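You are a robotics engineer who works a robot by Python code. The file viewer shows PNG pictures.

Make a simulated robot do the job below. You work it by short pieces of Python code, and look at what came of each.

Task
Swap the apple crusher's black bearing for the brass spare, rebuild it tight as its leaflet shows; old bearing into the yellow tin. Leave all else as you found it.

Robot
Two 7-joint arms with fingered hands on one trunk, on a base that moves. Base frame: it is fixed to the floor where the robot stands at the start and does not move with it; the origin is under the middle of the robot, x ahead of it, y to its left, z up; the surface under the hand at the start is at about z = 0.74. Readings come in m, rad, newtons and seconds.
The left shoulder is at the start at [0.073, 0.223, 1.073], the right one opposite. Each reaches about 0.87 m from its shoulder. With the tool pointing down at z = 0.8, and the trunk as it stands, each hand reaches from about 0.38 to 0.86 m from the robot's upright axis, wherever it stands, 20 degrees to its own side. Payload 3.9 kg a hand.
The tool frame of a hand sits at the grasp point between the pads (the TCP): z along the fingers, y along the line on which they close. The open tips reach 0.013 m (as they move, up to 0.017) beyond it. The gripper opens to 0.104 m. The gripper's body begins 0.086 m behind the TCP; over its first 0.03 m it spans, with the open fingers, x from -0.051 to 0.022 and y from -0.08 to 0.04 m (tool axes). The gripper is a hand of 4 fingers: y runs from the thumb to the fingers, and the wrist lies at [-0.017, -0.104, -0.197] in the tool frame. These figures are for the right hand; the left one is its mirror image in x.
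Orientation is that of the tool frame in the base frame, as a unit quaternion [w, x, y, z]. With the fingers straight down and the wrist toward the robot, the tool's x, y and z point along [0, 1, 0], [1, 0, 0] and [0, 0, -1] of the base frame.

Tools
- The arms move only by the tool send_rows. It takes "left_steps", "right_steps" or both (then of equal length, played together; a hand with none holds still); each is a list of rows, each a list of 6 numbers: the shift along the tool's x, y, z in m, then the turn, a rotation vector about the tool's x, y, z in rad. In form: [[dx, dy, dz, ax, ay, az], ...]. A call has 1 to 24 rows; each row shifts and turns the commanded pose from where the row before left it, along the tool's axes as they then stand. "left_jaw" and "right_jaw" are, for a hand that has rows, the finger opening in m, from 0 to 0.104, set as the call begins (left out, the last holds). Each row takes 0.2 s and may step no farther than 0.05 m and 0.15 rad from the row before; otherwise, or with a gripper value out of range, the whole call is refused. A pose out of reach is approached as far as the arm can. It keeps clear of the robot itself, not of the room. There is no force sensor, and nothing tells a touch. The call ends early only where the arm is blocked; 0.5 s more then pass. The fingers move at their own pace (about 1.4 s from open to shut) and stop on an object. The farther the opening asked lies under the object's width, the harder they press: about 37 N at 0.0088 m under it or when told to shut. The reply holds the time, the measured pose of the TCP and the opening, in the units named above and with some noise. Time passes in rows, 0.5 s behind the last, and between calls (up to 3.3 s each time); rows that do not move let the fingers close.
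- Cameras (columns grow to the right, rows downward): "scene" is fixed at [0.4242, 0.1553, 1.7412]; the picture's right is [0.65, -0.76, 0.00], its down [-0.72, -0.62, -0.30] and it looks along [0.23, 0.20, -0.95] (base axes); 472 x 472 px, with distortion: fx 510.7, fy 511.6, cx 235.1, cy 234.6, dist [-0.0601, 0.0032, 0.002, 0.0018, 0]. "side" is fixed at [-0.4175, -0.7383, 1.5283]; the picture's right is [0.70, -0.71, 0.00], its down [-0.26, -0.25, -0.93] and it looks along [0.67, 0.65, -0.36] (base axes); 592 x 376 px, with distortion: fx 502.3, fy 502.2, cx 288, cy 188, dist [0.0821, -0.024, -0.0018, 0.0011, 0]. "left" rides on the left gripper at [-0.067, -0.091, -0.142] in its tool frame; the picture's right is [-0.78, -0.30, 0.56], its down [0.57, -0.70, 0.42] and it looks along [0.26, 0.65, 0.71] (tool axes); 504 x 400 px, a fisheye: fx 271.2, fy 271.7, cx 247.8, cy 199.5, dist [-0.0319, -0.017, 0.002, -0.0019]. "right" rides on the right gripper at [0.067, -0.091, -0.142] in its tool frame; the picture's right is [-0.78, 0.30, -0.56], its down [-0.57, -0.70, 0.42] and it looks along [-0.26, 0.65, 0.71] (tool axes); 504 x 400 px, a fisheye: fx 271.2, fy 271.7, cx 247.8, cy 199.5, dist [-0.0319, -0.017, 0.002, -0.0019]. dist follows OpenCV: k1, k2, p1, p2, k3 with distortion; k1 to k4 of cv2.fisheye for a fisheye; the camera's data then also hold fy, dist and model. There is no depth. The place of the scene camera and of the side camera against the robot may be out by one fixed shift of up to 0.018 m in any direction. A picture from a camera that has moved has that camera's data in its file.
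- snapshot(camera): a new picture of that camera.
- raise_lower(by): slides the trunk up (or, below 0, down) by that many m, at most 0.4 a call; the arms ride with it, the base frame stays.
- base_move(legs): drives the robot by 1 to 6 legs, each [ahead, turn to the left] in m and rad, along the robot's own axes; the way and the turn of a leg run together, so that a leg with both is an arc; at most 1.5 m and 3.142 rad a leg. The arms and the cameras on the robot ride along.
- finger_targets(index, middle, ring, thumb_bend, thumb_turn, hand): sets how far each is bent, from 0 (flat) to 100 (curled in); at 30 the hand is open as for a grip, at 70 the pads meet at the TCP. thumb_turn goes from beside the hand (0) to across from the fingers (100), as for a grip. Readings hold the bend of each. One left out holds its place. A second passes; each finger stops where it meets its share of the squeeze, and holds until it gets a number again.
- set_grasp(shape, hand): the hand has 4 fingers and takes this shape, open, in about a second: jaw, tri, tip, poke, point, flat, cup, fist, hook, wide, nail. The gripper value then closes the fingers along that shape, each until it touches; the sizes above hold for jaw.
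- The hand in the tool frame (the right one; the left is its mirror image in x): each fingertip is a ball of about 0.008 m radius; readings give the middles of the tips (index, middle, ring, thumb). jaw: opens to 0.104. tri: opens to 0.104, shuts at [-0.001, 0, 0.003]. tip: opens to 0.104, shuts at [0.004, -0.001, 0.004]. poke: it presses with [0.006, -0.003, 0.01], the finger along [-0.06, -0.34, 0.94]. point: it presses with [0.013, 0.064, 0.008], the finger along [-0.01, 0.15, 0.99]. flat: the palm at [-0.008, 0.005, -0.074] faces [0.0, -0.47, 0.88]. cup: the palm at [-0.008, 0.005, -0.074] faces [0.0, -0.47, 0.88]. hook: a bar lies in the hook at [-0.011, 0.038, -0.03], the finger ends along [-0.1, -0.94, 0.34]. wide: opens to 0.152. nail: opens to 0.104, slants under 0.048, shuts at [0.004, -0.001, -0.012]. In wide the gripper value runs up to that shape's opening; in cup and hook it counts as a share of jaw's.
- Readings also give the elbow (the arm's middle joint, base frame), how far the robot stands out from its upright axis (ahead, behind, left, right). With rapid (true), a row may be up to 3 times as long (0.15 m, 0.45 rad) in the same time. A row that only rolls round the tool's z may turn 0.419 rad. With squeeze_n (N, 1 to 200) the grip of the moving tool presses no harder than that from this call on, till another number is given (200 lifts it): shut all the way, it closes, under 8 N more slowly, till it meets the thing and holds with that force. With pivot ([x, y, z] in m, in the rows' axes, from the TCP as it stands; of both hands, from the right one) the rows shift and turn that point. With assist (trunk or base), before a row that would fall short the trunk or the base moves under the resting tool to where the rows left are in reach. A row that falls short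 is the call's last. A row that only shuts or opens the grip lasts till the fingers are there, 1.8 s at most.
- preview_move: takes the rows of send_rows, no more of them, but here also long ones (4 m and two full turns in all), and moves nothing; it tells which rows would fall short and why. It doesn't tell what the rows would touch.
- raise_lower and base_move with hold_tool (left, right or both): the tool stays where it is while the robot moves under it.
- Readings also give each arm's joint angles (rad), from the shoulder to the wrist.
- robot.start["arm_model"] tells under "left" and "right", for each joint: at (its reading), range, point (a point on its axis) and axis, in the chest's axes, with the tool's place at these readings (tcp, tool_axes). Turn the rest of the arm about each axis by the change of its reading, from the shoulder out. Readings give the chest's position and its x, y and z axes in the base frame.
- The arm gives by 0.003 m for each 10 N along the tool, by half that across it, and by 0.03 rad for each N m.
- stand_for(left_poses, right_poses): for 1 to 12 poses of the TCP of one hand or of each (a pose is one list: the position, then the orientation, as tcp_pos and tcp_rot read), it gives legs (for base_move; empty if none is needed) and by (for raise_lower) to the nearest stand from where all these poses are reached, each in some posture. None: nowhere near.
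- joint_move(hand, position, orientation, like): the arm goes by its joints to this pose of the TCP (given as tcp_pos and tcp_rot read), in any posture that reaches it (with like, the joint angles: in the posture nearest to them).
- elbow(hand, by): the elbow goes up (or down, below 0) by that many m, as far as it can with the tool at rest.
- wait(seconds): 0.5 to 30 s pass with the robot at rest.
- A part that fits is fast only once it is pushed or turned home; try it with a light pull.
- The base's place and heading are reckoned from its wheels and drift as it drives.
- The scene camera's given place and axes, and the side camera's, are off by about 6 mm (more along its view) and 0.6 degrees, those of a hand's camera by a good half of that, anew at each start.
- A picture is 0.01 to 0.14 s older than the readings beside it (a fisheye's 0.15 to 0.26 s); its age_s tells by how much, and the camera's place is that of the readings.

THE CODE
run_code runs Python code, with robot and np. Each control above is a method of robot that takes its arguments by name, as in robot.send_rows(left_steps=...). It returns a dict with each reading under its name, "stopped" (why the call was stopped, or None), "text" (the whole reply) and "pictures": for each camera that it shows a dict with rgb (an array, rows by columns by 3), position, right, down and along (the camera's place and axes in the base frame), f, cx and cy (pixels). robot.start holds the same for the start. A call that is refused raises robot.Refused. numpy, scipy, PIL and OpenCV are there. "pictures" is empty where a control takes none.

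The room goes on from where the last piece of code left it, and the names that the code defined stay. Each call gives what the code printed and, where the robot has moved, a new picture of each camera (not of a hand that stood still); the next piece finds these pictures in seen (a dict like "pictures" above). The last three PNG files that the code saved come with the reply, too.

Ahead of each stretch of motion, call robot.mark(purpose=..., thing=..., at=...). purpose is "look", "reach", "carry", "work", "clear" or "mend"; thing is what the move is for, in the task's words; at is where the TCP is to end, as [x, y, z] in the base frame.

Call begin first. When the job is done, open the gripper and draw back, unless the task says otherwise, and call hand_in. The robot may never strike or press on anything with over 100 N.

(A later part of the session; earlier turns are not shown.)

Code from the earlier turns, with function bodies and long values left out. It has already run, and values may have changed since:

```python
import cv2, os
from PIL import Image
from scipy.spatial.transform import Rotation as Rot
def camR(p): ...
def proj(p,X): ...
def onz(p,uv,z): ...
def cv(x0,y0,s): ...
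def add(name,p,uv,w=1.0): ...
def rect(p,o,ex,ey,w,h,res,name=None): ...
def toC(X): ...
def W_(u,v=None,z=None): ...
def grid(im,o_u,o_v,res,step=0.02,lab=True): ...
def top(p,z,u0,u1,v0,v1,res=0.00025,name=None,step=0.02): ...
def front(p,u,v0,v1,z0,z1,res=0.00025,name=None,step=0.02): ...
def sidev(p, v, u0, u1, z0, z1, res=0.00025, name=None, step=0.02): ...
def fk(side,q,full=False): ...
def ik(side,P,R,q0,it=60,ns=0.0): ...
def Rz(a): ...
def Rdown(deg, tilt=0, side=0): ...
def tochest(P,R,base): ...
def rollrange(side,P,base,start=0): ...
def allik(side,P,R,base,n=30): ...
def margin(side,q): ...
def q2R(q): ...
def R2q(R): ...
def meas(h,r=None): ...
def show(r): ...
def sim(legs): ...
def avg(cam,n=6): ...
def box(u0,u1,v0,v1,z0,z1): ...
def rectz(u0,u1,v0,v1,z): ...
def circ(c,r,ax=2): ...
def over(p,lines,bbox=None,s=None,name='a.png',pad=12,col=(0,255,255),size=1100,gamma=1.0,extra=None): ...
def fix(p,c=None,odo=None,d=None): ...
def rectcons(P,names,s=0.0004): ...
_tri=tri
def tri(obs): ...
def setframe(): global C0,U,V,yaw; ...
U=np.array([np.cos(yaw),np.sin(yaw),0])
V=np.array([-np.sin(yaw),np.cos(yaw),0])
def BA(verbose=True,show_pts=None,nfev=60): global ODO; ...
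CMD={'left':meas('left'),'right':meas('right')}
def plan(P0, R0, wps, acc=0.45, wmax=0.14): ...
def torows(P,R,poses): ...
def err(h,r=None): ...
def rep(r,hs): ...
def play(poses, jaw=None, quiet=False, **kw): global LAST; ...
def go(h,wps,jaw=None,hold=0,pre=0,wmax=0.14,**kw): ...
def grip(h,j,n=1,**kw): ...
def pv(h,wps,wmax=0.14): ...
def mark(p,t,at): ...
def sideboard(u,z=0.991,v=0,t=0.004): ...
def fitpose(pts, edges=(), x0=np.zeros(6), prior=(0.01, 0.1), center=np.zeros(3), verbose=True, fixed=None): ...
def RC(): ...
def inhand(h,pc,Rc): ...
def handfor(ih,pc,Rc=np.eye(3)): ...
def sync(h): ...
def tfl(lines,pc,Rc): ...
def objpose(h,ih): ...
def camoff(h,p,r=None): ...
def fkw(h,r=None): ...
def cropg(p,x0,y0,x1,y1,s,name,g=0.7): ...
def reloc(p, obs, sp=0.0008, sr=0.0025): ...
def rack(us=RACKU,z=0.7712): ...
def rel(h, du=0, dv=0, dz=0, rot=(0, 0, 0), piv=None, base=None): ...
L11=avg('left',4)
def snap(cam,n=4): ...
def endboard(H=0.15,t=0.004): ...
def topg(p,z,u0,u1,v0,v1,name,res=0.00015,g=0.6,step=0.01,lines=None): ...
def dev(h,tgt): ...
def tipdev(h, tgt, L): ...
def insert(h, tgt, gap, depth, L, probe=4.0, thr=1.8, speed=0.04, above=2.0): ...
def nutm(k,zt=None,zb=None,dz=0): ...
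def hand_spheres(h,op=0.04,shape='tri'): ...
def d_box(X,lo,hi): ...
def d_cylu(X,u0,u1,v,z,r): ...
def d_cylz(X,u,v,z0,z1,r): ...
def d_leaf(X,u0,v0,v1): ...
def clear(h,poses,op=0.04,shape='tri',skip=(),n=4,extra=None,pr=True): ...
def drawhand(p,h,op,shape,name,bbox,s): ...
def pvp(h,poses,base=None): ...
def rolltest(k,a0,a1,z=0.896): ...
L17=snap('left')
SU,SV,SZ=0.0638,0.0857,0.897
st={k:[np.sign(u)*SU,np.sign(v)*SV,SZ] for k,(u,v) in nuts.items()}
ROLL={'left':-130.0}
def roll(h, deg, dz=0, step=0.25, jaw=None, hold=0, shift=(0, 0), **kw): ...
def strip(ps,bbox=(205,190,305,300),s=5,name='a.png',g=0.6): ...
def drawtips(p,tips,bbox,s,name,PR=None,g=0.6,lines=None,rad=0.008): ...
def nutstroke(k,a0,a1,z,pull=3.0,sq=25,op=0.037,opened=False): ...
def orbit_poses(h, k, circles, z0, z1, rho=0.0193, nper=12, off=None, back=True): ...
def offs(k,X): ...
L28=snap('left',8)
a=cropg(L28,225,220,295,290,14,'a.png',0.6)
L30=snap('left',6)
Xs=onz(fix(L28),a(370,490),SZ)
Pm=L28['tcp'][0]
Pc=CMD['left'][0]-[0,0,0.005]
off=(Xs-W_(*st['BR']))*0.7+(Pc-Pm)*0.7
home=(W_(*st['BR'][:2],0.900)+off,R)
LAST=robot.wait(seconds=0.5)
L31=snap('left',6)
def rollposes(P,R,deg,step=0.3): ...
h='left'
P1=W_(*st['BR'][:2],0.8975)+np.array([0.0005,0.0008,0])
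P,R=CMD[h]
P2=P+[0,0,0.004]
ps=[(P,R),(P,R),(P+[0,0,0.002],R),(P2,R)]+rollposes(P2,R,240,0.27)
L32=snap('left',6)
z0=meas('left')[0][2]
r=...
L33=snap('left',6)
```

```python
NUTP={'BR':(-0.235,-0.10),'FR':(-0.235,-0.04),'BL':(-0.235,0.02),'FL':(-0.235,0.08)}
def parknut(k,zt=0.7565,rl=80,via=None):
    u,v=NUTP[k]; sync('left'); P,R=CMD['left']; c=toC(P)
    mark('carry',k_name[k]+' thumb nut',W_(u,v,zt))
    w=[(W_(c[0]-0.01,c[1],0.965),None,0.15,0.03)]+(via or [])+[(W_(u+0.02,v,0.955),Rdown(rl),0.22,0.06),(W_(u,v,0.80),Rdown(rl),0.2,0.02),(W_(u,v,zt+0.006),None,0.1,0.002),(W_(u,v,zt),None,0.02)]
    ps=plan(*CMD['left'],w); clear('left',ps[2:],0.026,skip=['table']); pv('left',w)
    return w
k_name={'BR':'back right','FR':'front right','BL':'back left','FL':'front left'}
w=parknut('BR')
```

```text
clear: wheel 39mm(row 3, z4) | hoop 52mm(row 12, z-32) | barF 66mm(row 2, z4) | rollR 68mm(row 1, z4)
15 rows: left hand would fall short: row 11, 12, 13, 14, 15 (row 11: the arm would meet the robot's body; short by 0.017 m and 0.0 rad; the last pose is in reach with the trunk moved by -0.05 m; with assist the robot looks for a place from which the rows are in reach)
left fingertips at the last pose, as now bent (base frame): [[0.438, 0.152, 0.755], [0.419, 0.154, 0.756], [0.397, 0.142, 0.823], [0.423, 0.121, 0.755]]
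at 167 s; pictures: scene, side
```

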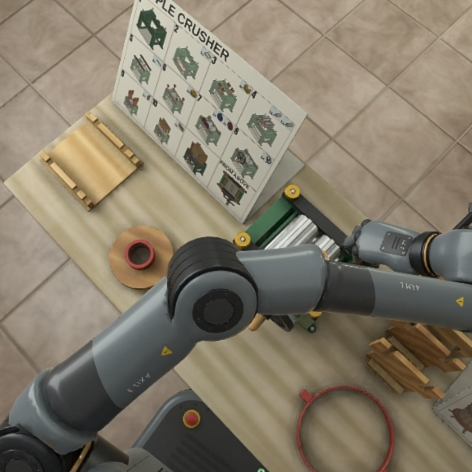

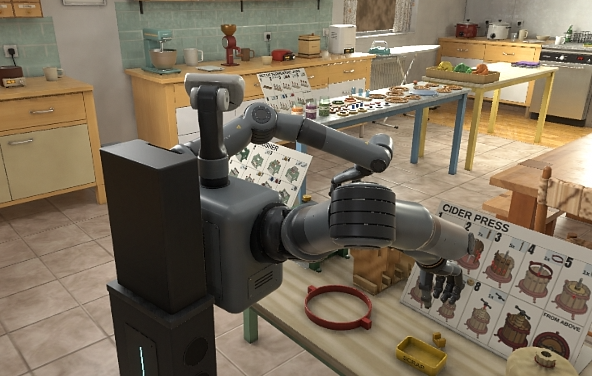

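```python
def spot(u,v,rl,z=0.7565):
    P,R=CMD['left']; c=toC(P)
    ps=[(W_(c[0],c[1],0.97),R),(W_((c[0]+u)/2,(c[1]+v)/2,0.97),Rdown((110+rl)/2)),(W_(u,v,0.93),Rdown(rl)),(W_(u,v,0.84),Rdown(rl)),(W_(u,v,z),Rdown(rl))]
    r=pvp('left',ps); o=clear('left',ps[-2:],0.038,skip=['table'],n=1,pr=False)[0]
    print((u,v,rl),r['text'].split('\n')[0][:110],'| clear',o[0],round(o[1][0]*1000))
for s in [(-0.2,-0.1,80),(-0.2,-0.1,100),(-0.235,-0.1,105),(-0.235,-0.04,105),(-0.235,0.02,105),(-0.235,0.08,105),(-0.21,0.08,80),(-0.13,0.13,60),(-0.12,0.16,20),(-0.06,0.2,0),(-0.06,0.2,45),(-0.11,-0.14,45),(-0.05,-0.15,20),(0.135,-0.08,60),(0.135,0.0,30),(0.135,0.06,30),(0.135,-0.08,0),(-0.15,0.08,30),(-0.15,0.08,0)]: spot(*s)
```

```text
(-0.2, -0.1, 80) left hand would fall short: row 5 (row 5: the arm would meet the robot's body; short by 0.074 m and 0.0 rad; t | clear wheel 24
(-0.2, -0.1, 100) left hand would fall short: row 4, 5 (row 4: the arm would meet the robot's body; short by 0.013 m and 0.0 rad | clear wheel 31
(-0.235, -0.1, 105) left hand would fall short: row 4, 5 (row 4: the arm would meet the robot's body; short by 0.06 m and 0.0 rad; | clear hoop 43
(-0.235, -0.04, 105) left hand would fall short: row 5 (row 5: the arm would meet the robot's body; short by 0.075 m and 0.0 rad; a | clear wheel 27
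(-0.235, 0.02, 105) left hand would fall short: row 3, 4, 5 (row 3: joint 1, 4 at its end (1 is at the shoulder); short by 0.008 m | clear wheel 2
(-0.235, 0.08, 105) left hand would fall short: row 3, 4, 5 (row 3: joint 1, 4 at its end (1 is at the shoulder); short by 0.034 m | clear wheel 2
(-0.21, 0.08, 80) left hand would fall short: row 3, 4, 5 (row 3: joint 1, 4 at its end (1 is at the shoulder); short by 0.055 m | clear wheel 15
(-0.13, 0.13, 60) left hand would fall short: row 3, 4, 5 (row 3: joint 3, 4 at its end (1 is at the shoulder); short by 0.036 m | clear wheel -21
(-0.12, 0.16, 20) left hand would fall short: row 3, 4, 5 (row 3: joint 3, 4 at its end (1 is at the shoulder); short by 0.076 m | clear disc 33
(-0.06, 0.2, 0) every row is in reach | clear leaf 17
(-0.06, 0.2, 45) every row is in reach | clear barF 1
(-0.11, -0.14, 45) every row is in reach | clear hoop 3
(-0.05, -0.15, 20) every row is in reach | clear frame -6
(0.135, -0.08, 60) every row is in reach | clear barB -11
(0.135, 0.0, 30) every row is in reach | clear barB -30
(0.135, 0.06, 30) every row is in reach | clear barB -30
(0.135, -0.08, 0) every row is in reach | clear barB -29
(-0.15, 0.08, 30) left hand would fall short: row 3, 4, 5 (row 3: joint 4 at its end (1 is at the shoulder); short by 0.073 m an | clear frame 24
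(-0.15, 0.08, 0) left hand would fall short: row 3, 4, 5 (row 3: joint 4 at its end (1 is at the shoulder); short by 0.096 m an | clear red 16
at 167 s; pictures: scene, side
```

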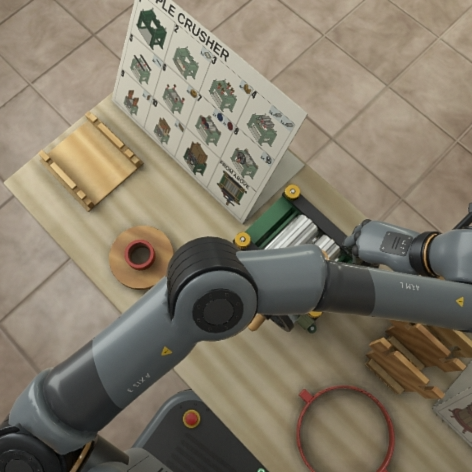

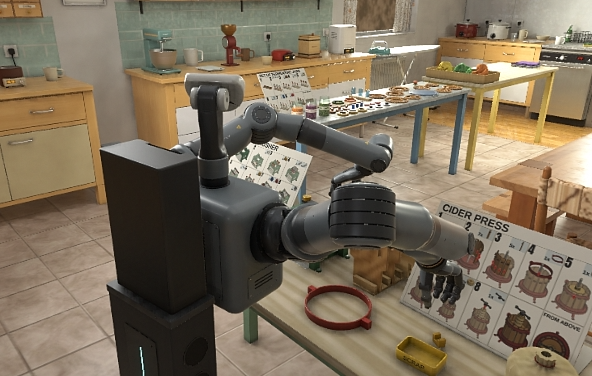

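```python
NUTP={'BR':(-0.052,0.320),'FR':(-0.052,0.275),'BL':(-0.052,0.230),'FL':(-0.052,0.185)}
def parkplan(k,zt=0.7555,rl=5):
    u,v=NUTP[k]; sync('left'); P,R=CMD['left']; c=toC(P)
    mark('carry',k_name[k]+' thumb nut',W_(u,v,zt))
    w=[(W_(c[0]-0.003,c[1]+0.003,0.955),None,0.15,0.025)]
    if c[1]<0: w+=[(W_(-0.02,0.08,0.96),Rdown(45),0.22,0.05)]
    w+=[(W_(u-0.015,v-0.01 if v>0.2 else v,0.94),Rdown(rl),0.22,0.06),(W_(u,v,0.80),Rdown(rl),0.2,0.02),(W_(u,v,zt+0.008),None,0.1,0.002),(W_(u,v,zt),None,0.02)]
    ps=plan(*CMD['left'],w); clear('left',ps[2:],0.026,skip=['table']); pv('left',w); ROLL['left']=rl
    return w
w=parkplan('BR')
r=go('left',w,hold=1); print(r['left_fingertips'])
L34=snap('left',4); strip([L33,L34],(215,205,315,305),7)
```

```text
clear: leaf 13mm(row 19, z-4) | cradle 29mm(row 19, z-35) | rollR 53mm(row 0, z4) | rollL 55mm(row 3, z4)
22 rows: every row is in reach
left fingertips at the last pose, as now bent (base frame): [[0.659, 0.535, 0.755], [0.656, 0.554, 0.755], [0.639, 0.573, 0.822], [0.625, 0.542, 0.755]]
left t=171.4 C=[-55.7 320.8 759. ] roll=5.0 err mm=[-3.7  0.8  3.5] deg=[0.1 0.1 0. ] open=0.0157 q=[ 1.5   1.74 -2.16  1.97  0.81 -0.29  1.04] 
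[[-0.0072, 0.0148, 0.0033], [0.011, 0.012, 0.003], [0.03, -0.0038, -0.0642], [-0.0014, -0.0184, 0.0028]]
at 171 s; pictures: scene, left, side, a.png
```

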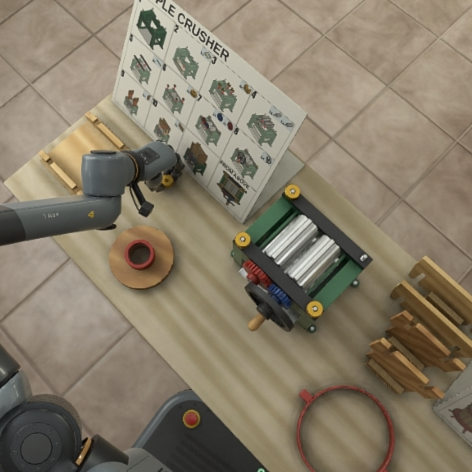

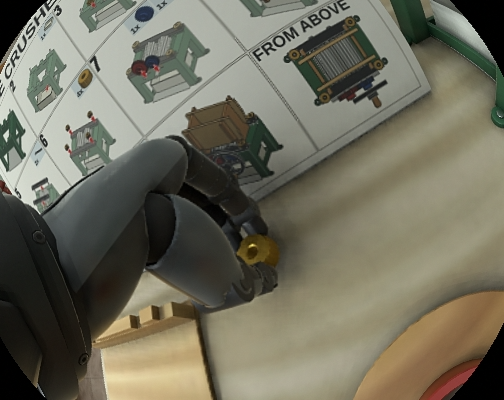

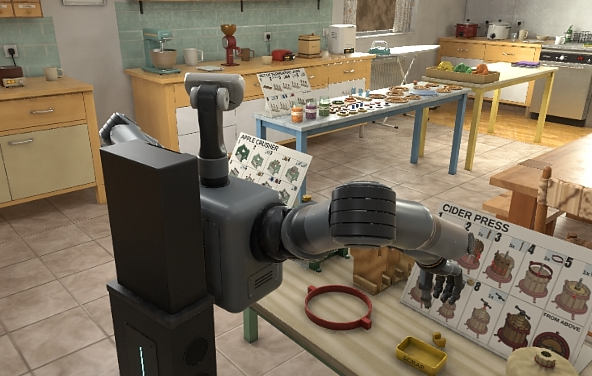

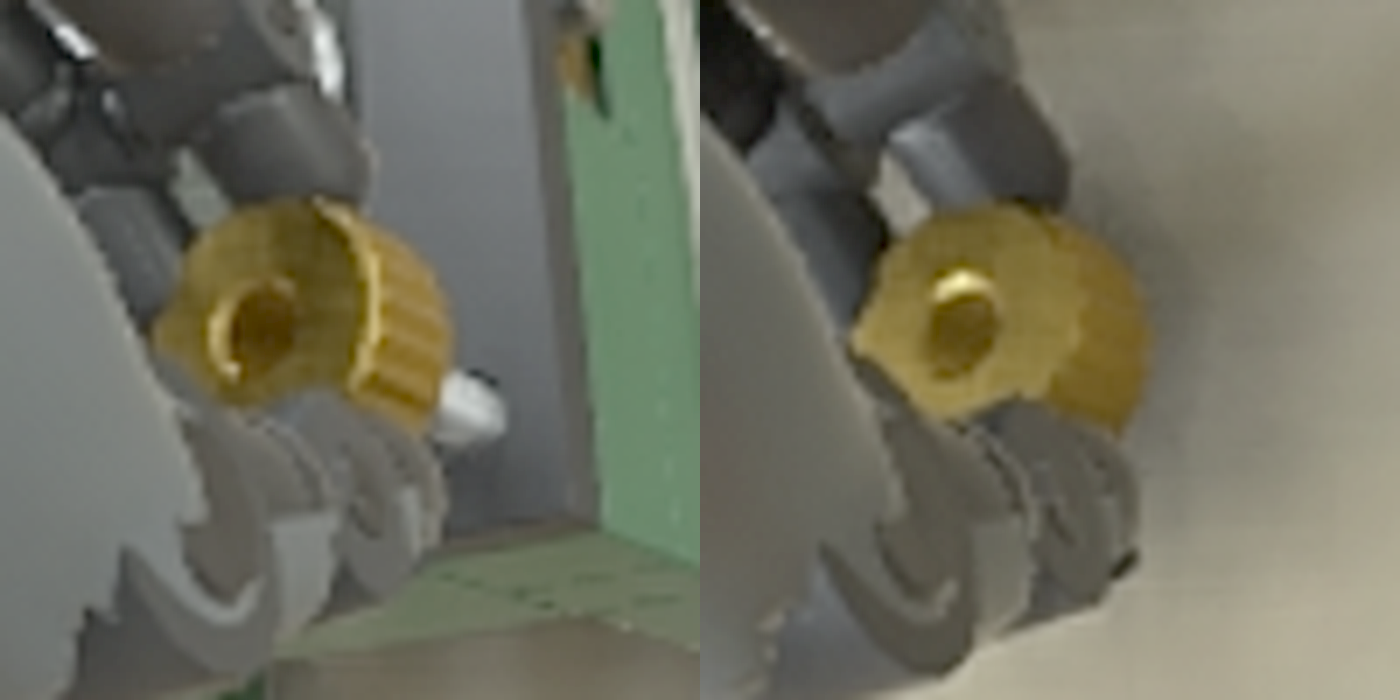

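```python
L34=snap('left',6)
BLp=W_(-0.0088,0.553,0.747); up=(W_(0.139,0.14,1.007)-W_(-0.0088,0.14,0.747)); Hh=np.linalg.norm(up); up/=Hh
im=rect(L34,BLp+up*0.19-V*0.1,-V,-up,0.315,0.19,0.00024); Image.fromarray((255*(im/255.)**0.7).astype(np.uint8)).save('a.png')
mark('clear','back right thumb nut',W_(-0.055,0.32,0.85))
r=grip('left',0.038); print(r['left_elbow'])
NUTZ=meas('left')[0][2]
```

```text
left t=172.9 C=[-54.7 320.8 757.8] roll=5.0 err mm=[-2.7  0.8  2.3] deg=[0.1 0.1 0. ] open=0.0384 q=[ 1.5   1.74 -2.16  1.97  0.81 -0.29  1.04] 
[0.246, 0.5788, 1.1506]
at 173 s; pictures: scene, left, side, a.png
```

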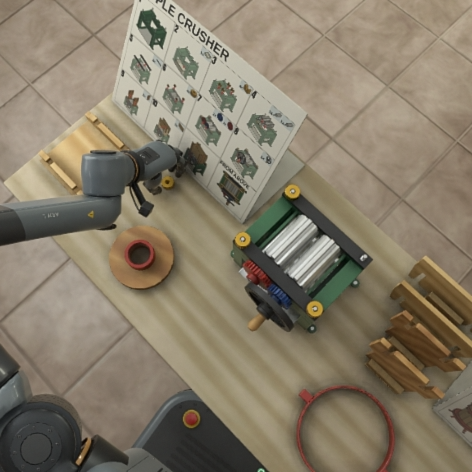

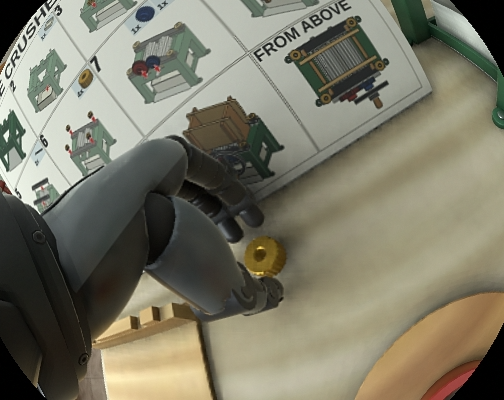

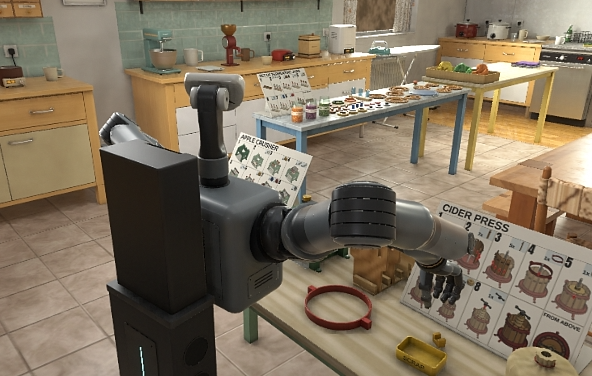

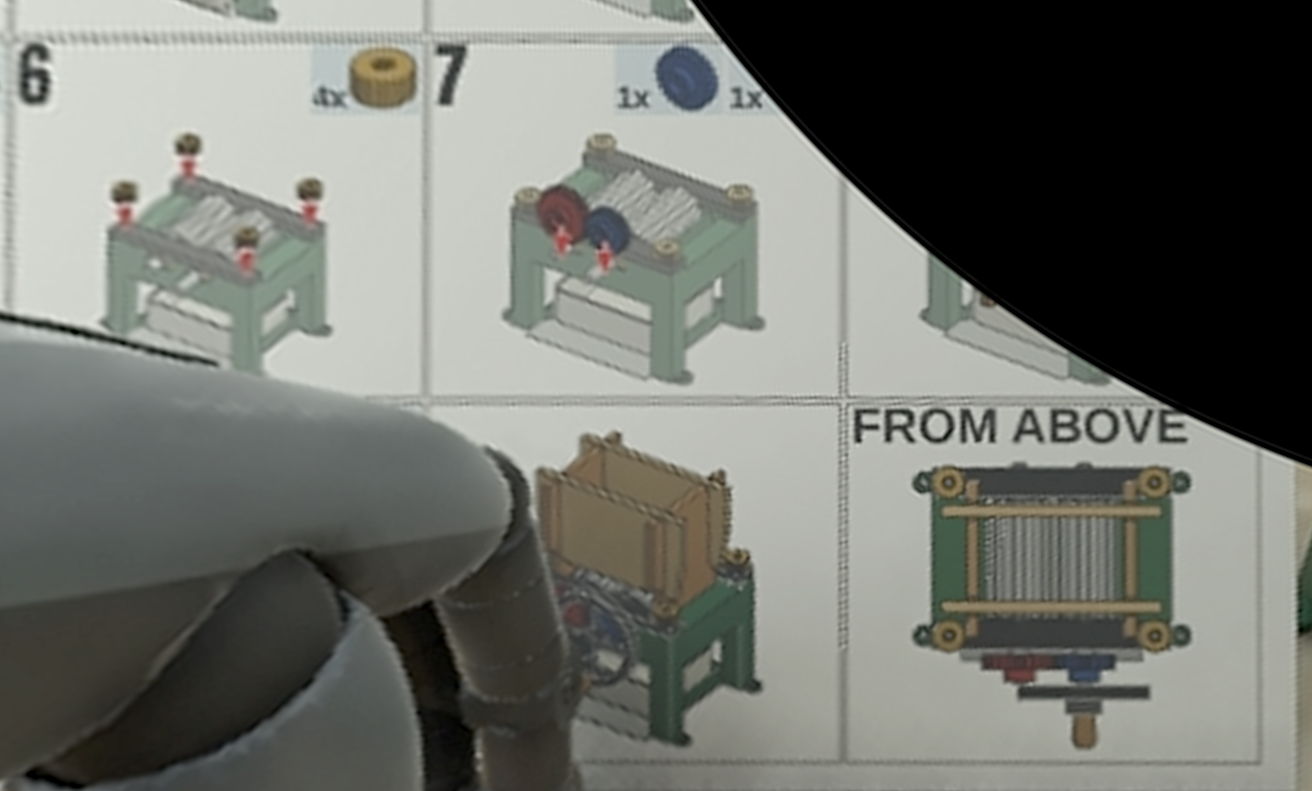

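```python
L35=snap('left',6); N35=snap('scene',6)
a=cropg(L35,225,220,300,295,12,'a.png',0.6); b=cropg(N35,150,165,185,200,24,'b.png',0.8); c=cropg(L34,225,220,300,295,12,'c.png',0.6)
```

```text
at 173 s; pictures: a.png, b.png, c.png
```

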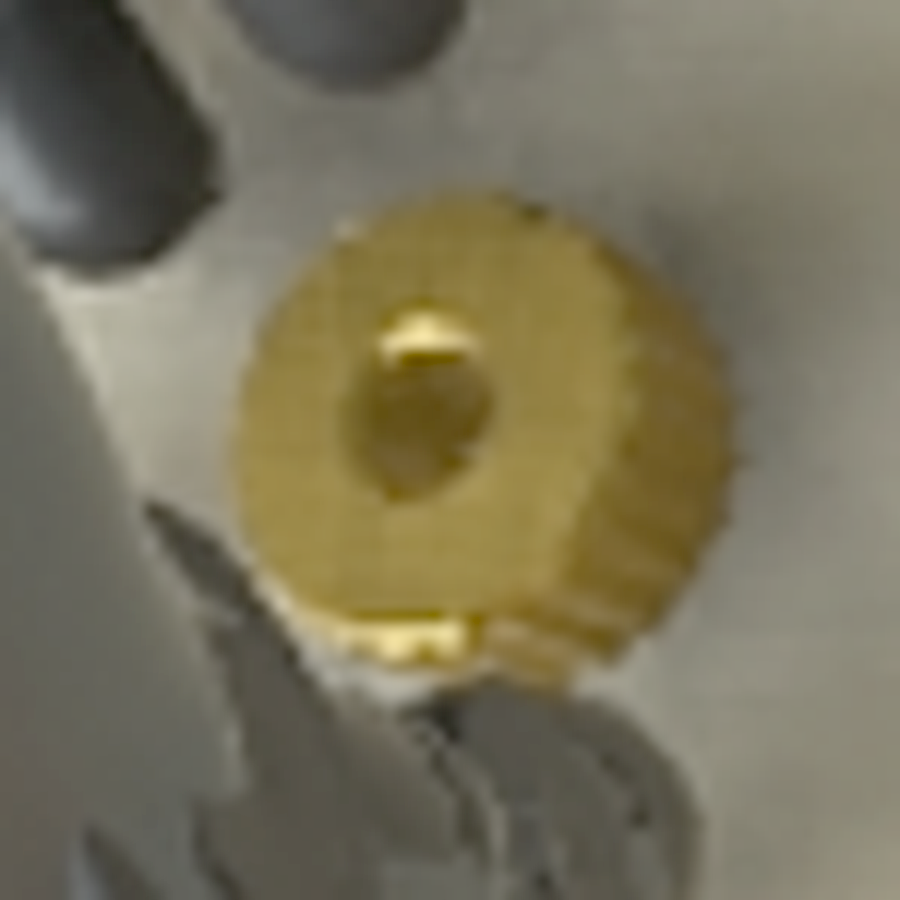

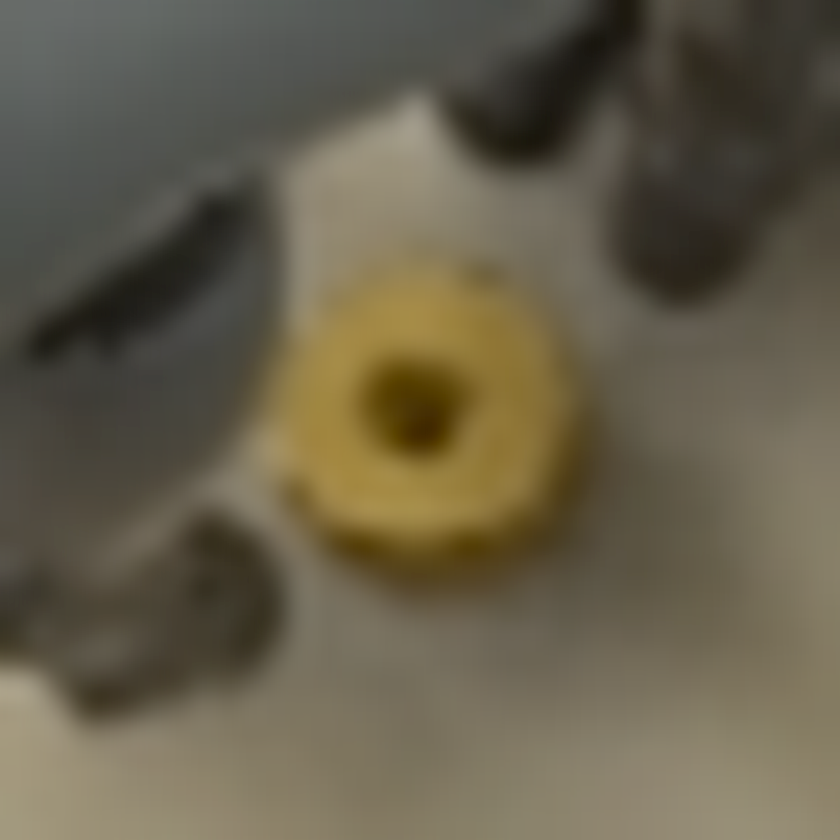

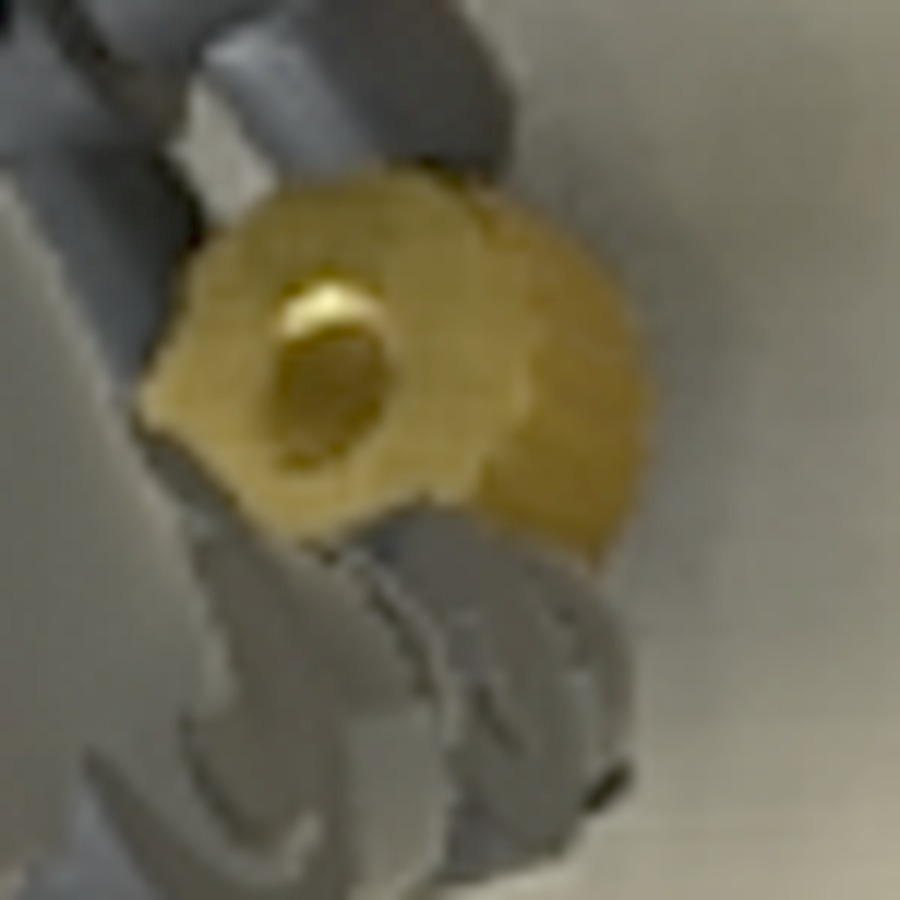

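```python
X,e=_tri([(fix(L35),a(420,406)),(fix(N35),b(414,400))]); print('nut top',toC(X)*1000,e); P,R=meas('left'); print('in tool',R.T@(X-P)*1000)
for z in(0.7545,0.7595): print(z,'now',R.T@(onz(fix(L35),a(420,406),z)-P)*1000)
P4,R4_=L34['tcp']
for z in(0.7595,0.762,0.765): print(z,'held',R4_.T@(onz(fix(L34),c(328,376),z)-P4)*1000)
print('nut on stud, L28: top in tool',[ (L28['tcp'][1].T@(onz(fix(L28),cv(225,220,14)(352,472),z)-L28['tcp'][0])*1000).round(1) for z in(0.899,)])
u,v,z=toC(X)
over(L35,circ([u,v,z],0.013)+circ([u,v,z-0.0135],0.013),bbox=(225,220,300,295),s=12,name='a.png',gamma=0.6);
```

```text
nut top [-57.6609 315.9257 759.588 ] [ 0.0612 -0.031  -0.1713 -0.1377]
in tool [-4.5966 -3.4262 -1.7897]
0.7545 now [-2.3891 -0.3744  3.2971]
0.7595 now [-4.5109 -3.3679 -1.7017]
0.7595 held [ 0.0092  1.5982 -0.5022]
0.762 held [-1.1285  0.0191 -3.0016]
0.765 held [-2.4939 -1.8758 -6.0009]
nut on stud, L28: top in tool [array([ 2. ,  0.4, -1.4])]
a.png left cv(225,220,12)
at 173 s; pictures: a.png
```

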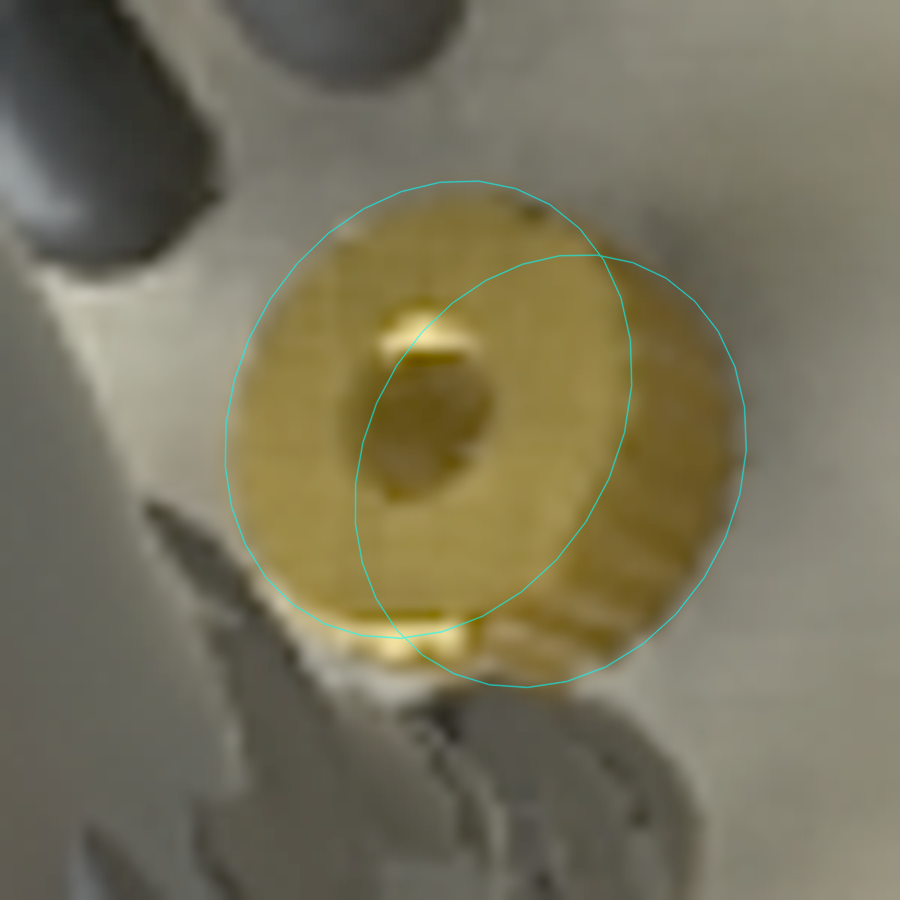

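```python
from scipy.spatial import ConvexHull
from scipy.optimize import minimize
NUTP['BR']=(-0.0577,0.3159)
def yellow(p):
    im=p['rgb'].astype(np.float32)+4; R_,G_,B_=im[...,0],im[...,1],im[...,2]
    s=(np.minimum(R_,G_*1.15)-B_)/np.maximum(R_,G_); y=np.clip((s-0.38)/0.2,0,1)*(R_>G_*0.85)
    return y.astype(np.float32)
def findnut(p,c,zt=0.8955,h=0.0135,r=0.0128,rng_=0.006,show=None):
    q=fix(p); Y=yellow(p); th=np.linspace(0,2*np.pi,48,endpoint=False)
    ring=np.c_[np.cos(th),np.sin(th),0*th]*r
    def sc(d):
        o=np.array([c[0]+d[0],c[1]+d[1],zt]); uv=proj(q,W_(np.r_[o+ring,o+ring-[0,0,h]])); hv=uv[ConvexHull(uv).vertices]
        seg=np.roll(hv,-1,0)-hv; Ls=np.linalg.norm(seg,axis=1); s=np.linspace(0,Ls.sum(),120,endpoint=False); cs=np.r_[0,np.cumsum(Ls)]; i=np.searchsorted(cs,s,'right')-1
        pt=hv[i]+seg[i]*((s-cs[i])/Ls[i])[:,None]; n=np.c_[seg[i,1],-seg[i,0]]/Ls[i,None]
        f=lambda k: cv2.remap(Y,(pt[:,0]+k*n[:,0]).astype(np.float32)[None],(pt[:,1]+k*n[:,1]).astype(np.float32)[None],cv2.INTER_LINEAR)[0]
        return (f(-0.7)+f(-1.5)-f(0.7)-f(1.5)).mean()/2
    g=np.arange(-rng_,rng_+1e-9,0.001); best=max(((sc((a,b)),a,b) for a in g for b in g))
    s=minimize(lambda d:-sc(d/1000),np.array(best[1:])*1000,method='Nelder-Mead',options=dict(xatol=0.03,fatol=1e-4,initial_simplex=np.array(best[1:])*1000+np.array([[0,0],[0.5,0],[0,0.5]])))
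    o=np.array([c[0]+s.x[0]/1000,c[1]+s.x[1]/1000,zt])
    if show: over(p,circ(o,r)+circ(o-[0,0,h],r),pad=22,name=show,gamma=0.6,size=700)
    return o,-s.fun
print(findnut(L35,(-0.055,0.318),0.7595),findnut(L17,st['BR']),findnut(N35,(-0.055,0.318),0.7595),findnut(L11,st['FL']))
sync('left'); u,v,_=st['FL']; P,R=CMD['left']
mark('reach','front left thumb nut',W_(u,v,0.894))
w=[(P+[0,0,0.07]-0.004*U,None,0.15,0.03),(W_(-0.085,0.22,0.93),Rdown(-70),0.2,0.05),(W_(u,v,0.945),Rdown(-180),0.2,0.015),(W_(u,v,0.912),None,0.08)]
ps=plan(*CMD['left'],w); clear('left',ps,0.038,skip=['table']); pv('left',w)
r=pvp('left',[ps[4],ps[10],ps[16],ps[-1]]+[(W_(u,v,0.894),Rdown(a)) for a in np.linspace(-180,115,9)]); print(r['text'][:300])
```

```text
(array([-0.0579,  0.3161,  0.7595]), np.float64(0.6866251826286316)) (array([ 0.0636, -0.0861,  0.8955]), np.float64(0.7039428353309631)) (array([-0.0572,  0.3148,  0.7595]), np.float64(0.7856484055519104)) (array([-0.0628,  0.084 ,  0.8955]), np.float64(0.6182190179824829))
clear: leaf 18mm(row 0, z4) | barF 22mm(row 27, z4) | red 24mm(row 27, z4) | cradle 30mm(row 0, z-35)
28 rows: every row is in reach
left fingertips at the last pose, as now bent (base frame): [[0.59, 0.32, 0.908], [0.587, 0.3, 0.908], [0.619, 0.278, 0.967], [0.643, 0.306, 0.909]]
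every row is in reach
left fingertips at the last pose, as now bent (base frame): [[0.614, 0.337, 0.89], [0.595, 0.331, 0.89], [0.589, 0.292, 0.949], [0.624, 0.283, 0.891]]
at 173 s; pictures: scene, side
```

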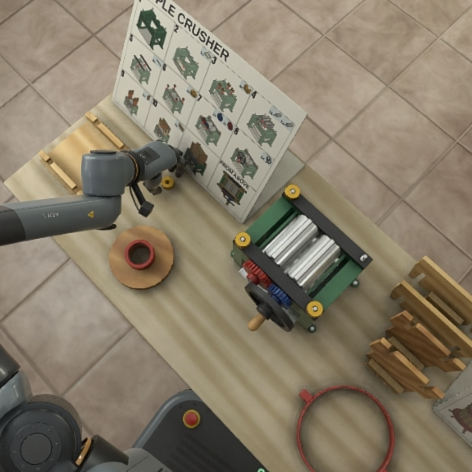

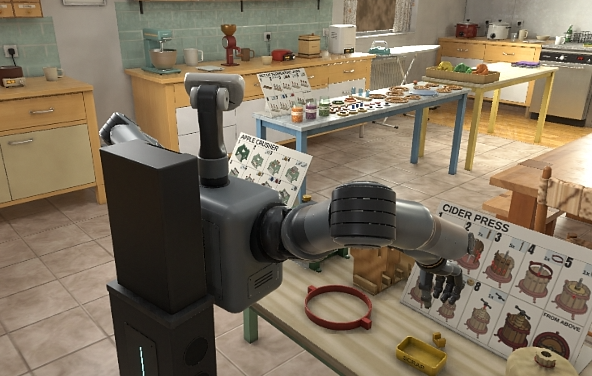

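```python
r=go('left',w,hold=2,wmax=0.21,rapid=True); ROLL['left']=-180
L36=snap('left',4); o,s=findnut(L36,st['FL'],show='a.png'); print(o*1000,s, LAST['left_elbow'])
```

```text
left t=177.4 C=[-64.2  86.1 911.9] roll=-179.6 err mm=[-0.4  0.4 -0.1] deg=[-0.2  0.2  0.4] open=0.0384 q=[ 1.79  1.04 -1.67  1.65  2.36 -1.85 -2.39] 
a.png left cv(230,219,8)
[-64.2455  87.1256 895.5   ] 0.651541531085968 [0.4245, 0.4662, 1.1892]
at 177 s; pictures: scene, left, side, a.png
```

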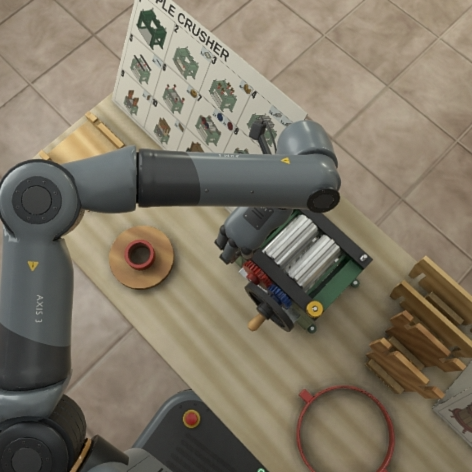

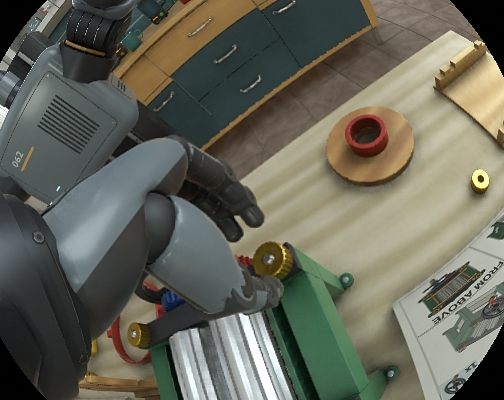

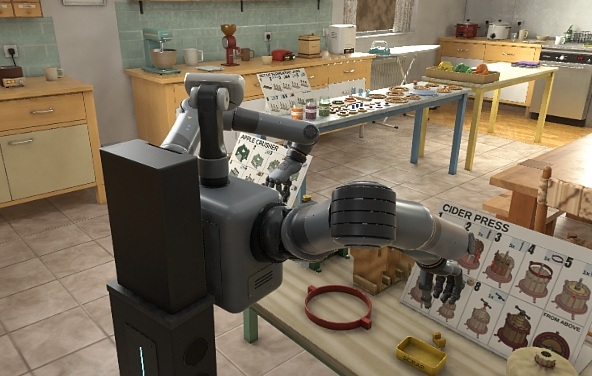

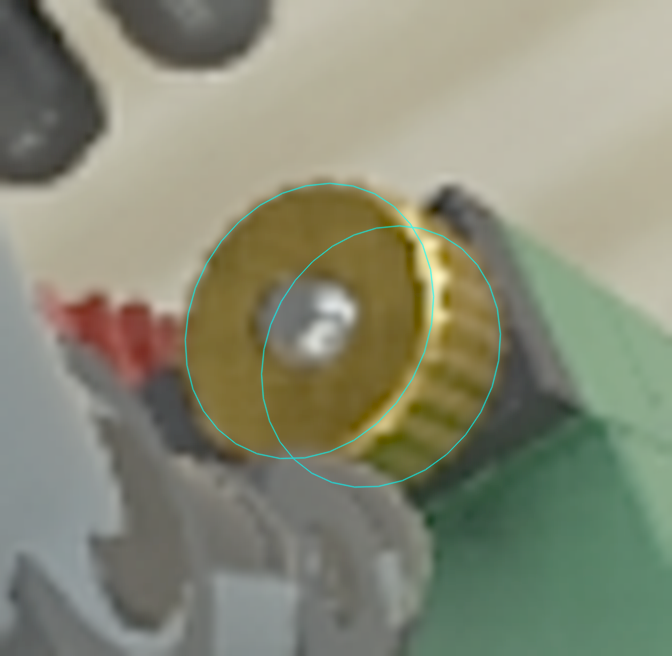

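```python
def stroke(a1,pre=0.0,sq=35,step=0.28,hold=1):
    h='left'; grip(h,0.0,squeeze_n=sq,quiet=True); z0=err(h)[0][2]; zs=meas(h)[0][2]
    P,R=CMD[h]; P2=P+[0,0,pre/1000]
    ps=[(P,R),((P+P2)/2,R),(P2,R)] if pre else [(P,R)]
    ps+=rollposes(P2,R,a1-ROLL[h],step); ps+=ps[-1:]*hold
    r=play({h:ps}); ROLL[h]=a1; print('  rise of hand %.1f'%((meas(h)[0][2]-zs)*1000),r['left_fingertips']); return r
def rewind(a0,dz=0.0,op=0.036,shift=np.zeros(3),hold=1):
    h='left'; P,R=CMD[h]; P1=P+[0,0,dz/1000]+shift
    ps=[(P,R),((P+P1)/2,R),(P1,R)]+rollposes(P1,R,a0-ROLL[h],0.38); ps+=ps[-1:]*hold
    r=play({h:ps},{h:op}); ROLL[h]=a0; return r
sync('left')
r=go('left',[(W_(-0.064,0.0862,0.8945),Rdown(-180),0.05)])
mark('work','front left thumb nut',W_(u,v,0.895))
stroke(115,pre=1.0)
La=snap('left',3)
rewind(-180,dz=0.5,hold=2)
Lb=snap('left',6); strip([La,Lb],(225,220,295,290),10)
```

```text
left t=178.3 C=[-62.5  84.4 894.8] roll=179.9 err mm=[ 1.5 -1.8  0.3] deg=[ 0.3 -0.2 -0.1] open=0.0384 q=[ 1.78  1.02 -1.7   1.65  2.34 -1.82 -2.41] 
left t=185.1 C=[-65.8  86.  895.9] roll=115.0 err mm=[-1.8 -0.2  0.4] deg=[ 0.2  0.3 -0. ] open=0.0136 q=[ 2.18  0.92 -2.13  2.02  2.   -1.6   3.  ] 
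  rise of hand 1.2 [[-0.0075, 0.017, 0.0036], [0.0115, 0.0124, 0.0031], [0.0303, -0.0053, -0.0635], [0.0002, -0.0163, 0.0018]]
left t=190.3 C=[-61.4  86.2 896.1] roll=179.8 err mm=[ 2.6 -0.   0.1] deg=[ 0.1 -0.1 -0.2] open=0.0381 q=[ 1.67  1.04 -1.55  1.66  2.27 -1.88 -2.35]
at 190 s; pictures: scene, left, side, a.png
```

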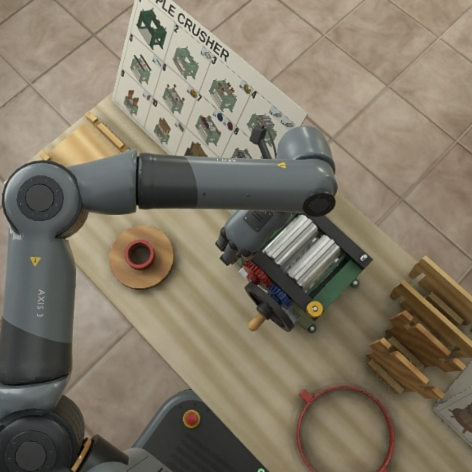

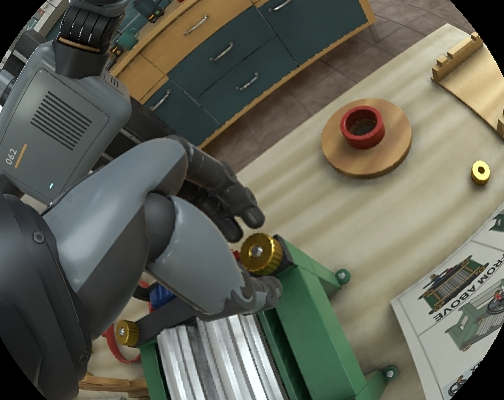

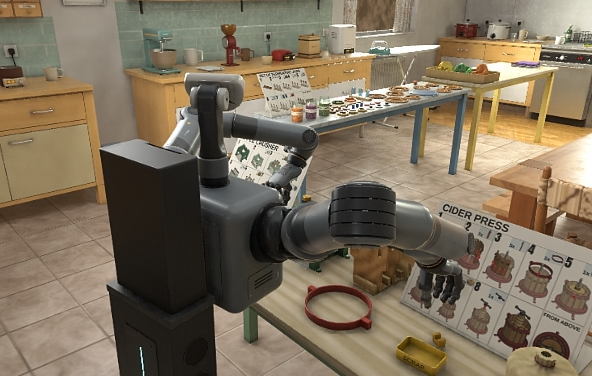

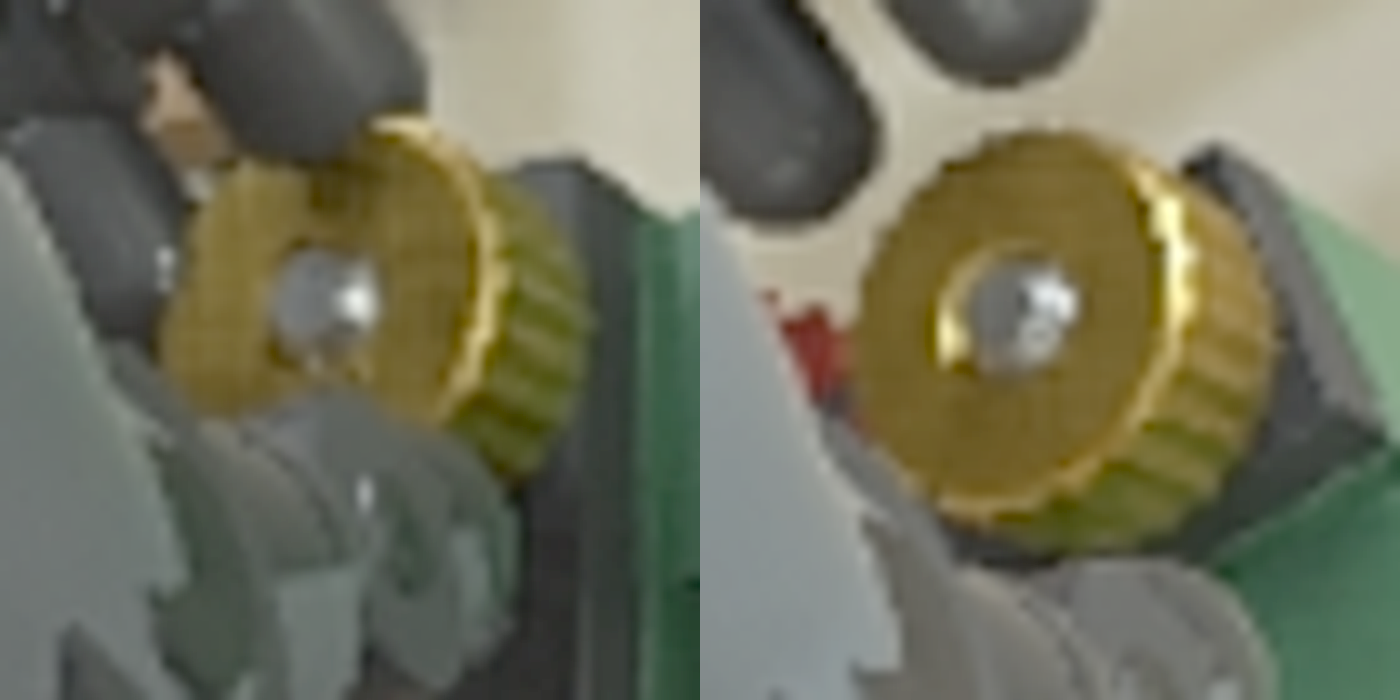

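```python
def lifttest(d=4.0):
    z0=meas('left')[0][2]; go('left',[(*rel('left',dz=d),0.02)],quiet=True); dz=(meas('left')[0][2]-z0)*1000; print('  lift test %.1f of %.1f'%(dz,d)); return dz>0.62*d
stroke(110,pre=1.5,sq=30,step=0.3,hold=0)
rewind(-180,dz=-0.5,hold=2); Lb=snap('left',4)
stroke(110,pre=4,sq=30,step=0.3,hold=1)
Lc=snap('left',4); strip([Lb,Lc],(225,220,295,290),10)
```

```text
left t=197.0 C=[-64.1  85.7 898. ] roll=109.9 err mm=[-0.1 -0.5  0.5] deg=[ 0.4 -0.2 -0.1] open=0.0139 q=[ 2.1   0.99 -2.02  2.07  1.88 -1.66  2.98] 
  rise of hand 2.4 [[-0.0081, 0.0153, 0.0036], [0.0109, 0.0143, 0.0043], [0.0304, -0.0039, -0.0645], [-0.0008, -0.0171, 0.0019]]
left t=202.3 C=[-62.8  86.1 895.8] roll=179.9 err mm=[ 1.2 -0.1 -1.2] deg=[ 0.   0.  -0.1] open=0.0373 q=[ 1.68  1.03 -1.57  1.66  2.28 -1.87 -2.36] 
left t=208.5 C=[-64.6  86.3 898.3] roll=109.7 err mm=[-0.6  0.1 -2.7] deg=[-0.2 -0.  -0.3] open=0.0144 q=[ 2.1   0.99 -2.02  2.07  1.89 -1.66  2.98] 
  rise of hand 1.6 [[-0.0078, 0.0159, 0.0038], [0.0108, 0.0136, 0.0033], [0.0306, -0.0045, -0.0638], [0.0001, -0.0178, 0.0018]]
at 209 s; pictures: scene, left, side, a.png
```

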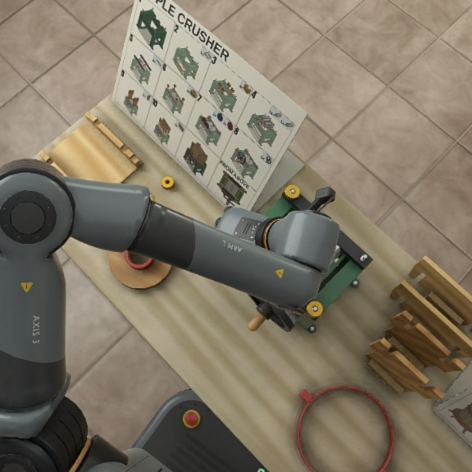

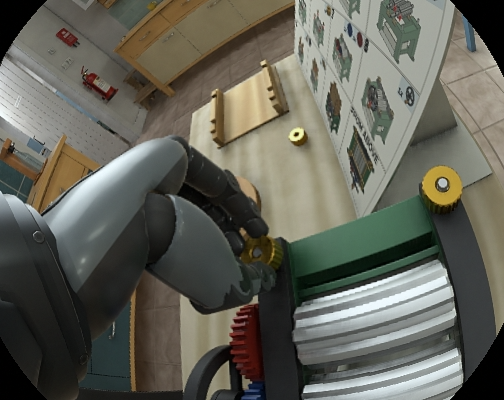

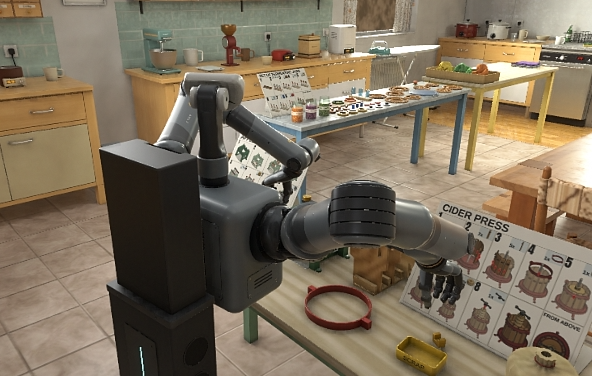

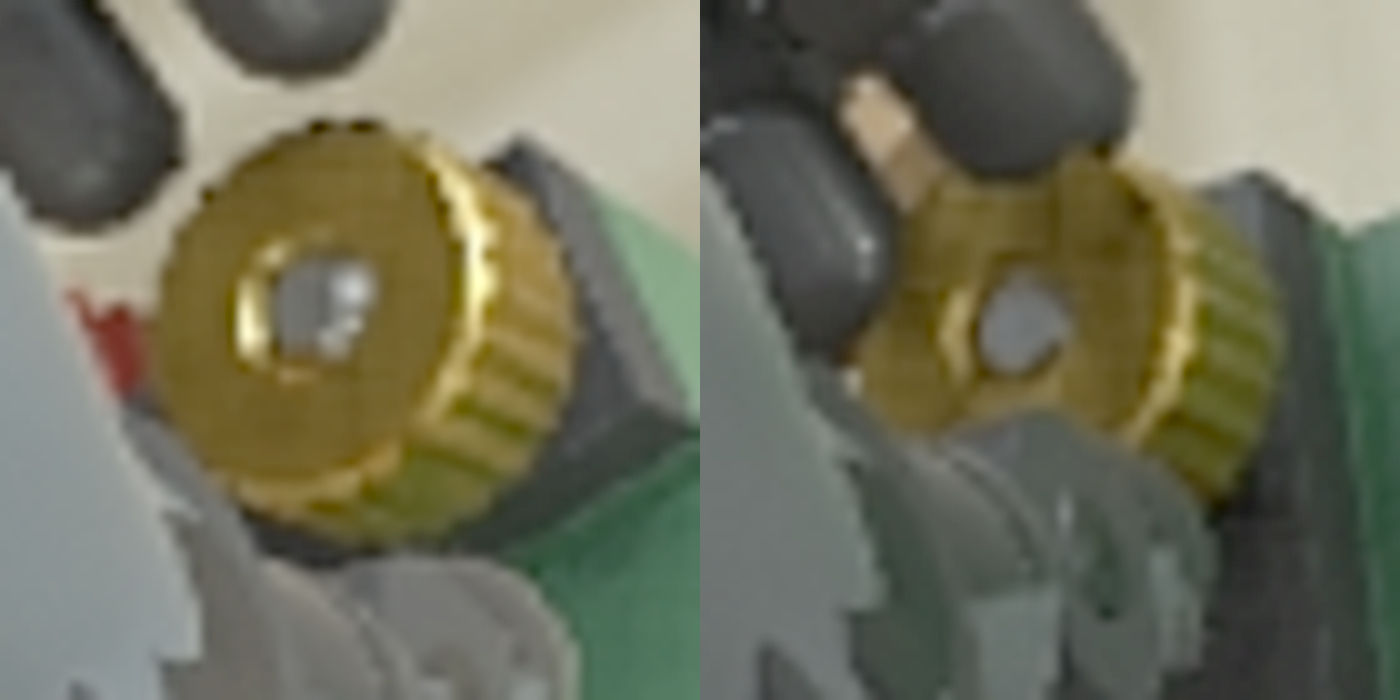

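```python
rewind(-180,dz=-4,hold=1); 
stroke(110,pre=4.5,sq=30,step=0.3,hold=1)
Lc=snap('left',4); strip([Lc],(225,220,295,290),10)
```

```text
left t=213.7 C=[-64.3  85.4 896.2] roll=179.8 err mm=[-0.3 -0.8 -0.8] deg=[ 0.   0.  -0.2] open=0.0384 q=[ 1.68  1.04 -1.56  1.66  2.28 -1.88 -2.36] 
left t=220.5 C=[-63.9  86.6 899.4] roll=109.7 err mm=[ 0.1  0.4 -2.1] deg=[ 0.1 -0.1 -0.3] open=0.0095 q=[ 2.09  1.   -2.01  2.07  1.88 -1.67  2.98] 
  rise of hand 2.1 [[-0.0084, 0.0157, 0.0052], [0.0101, 0.0128, 0.0031], [0.0296, -0.0053, -0.0646], [-0.0017, -0.018, 0.0026]]
at 221 s; pictures: scene, left, side, a.png
```

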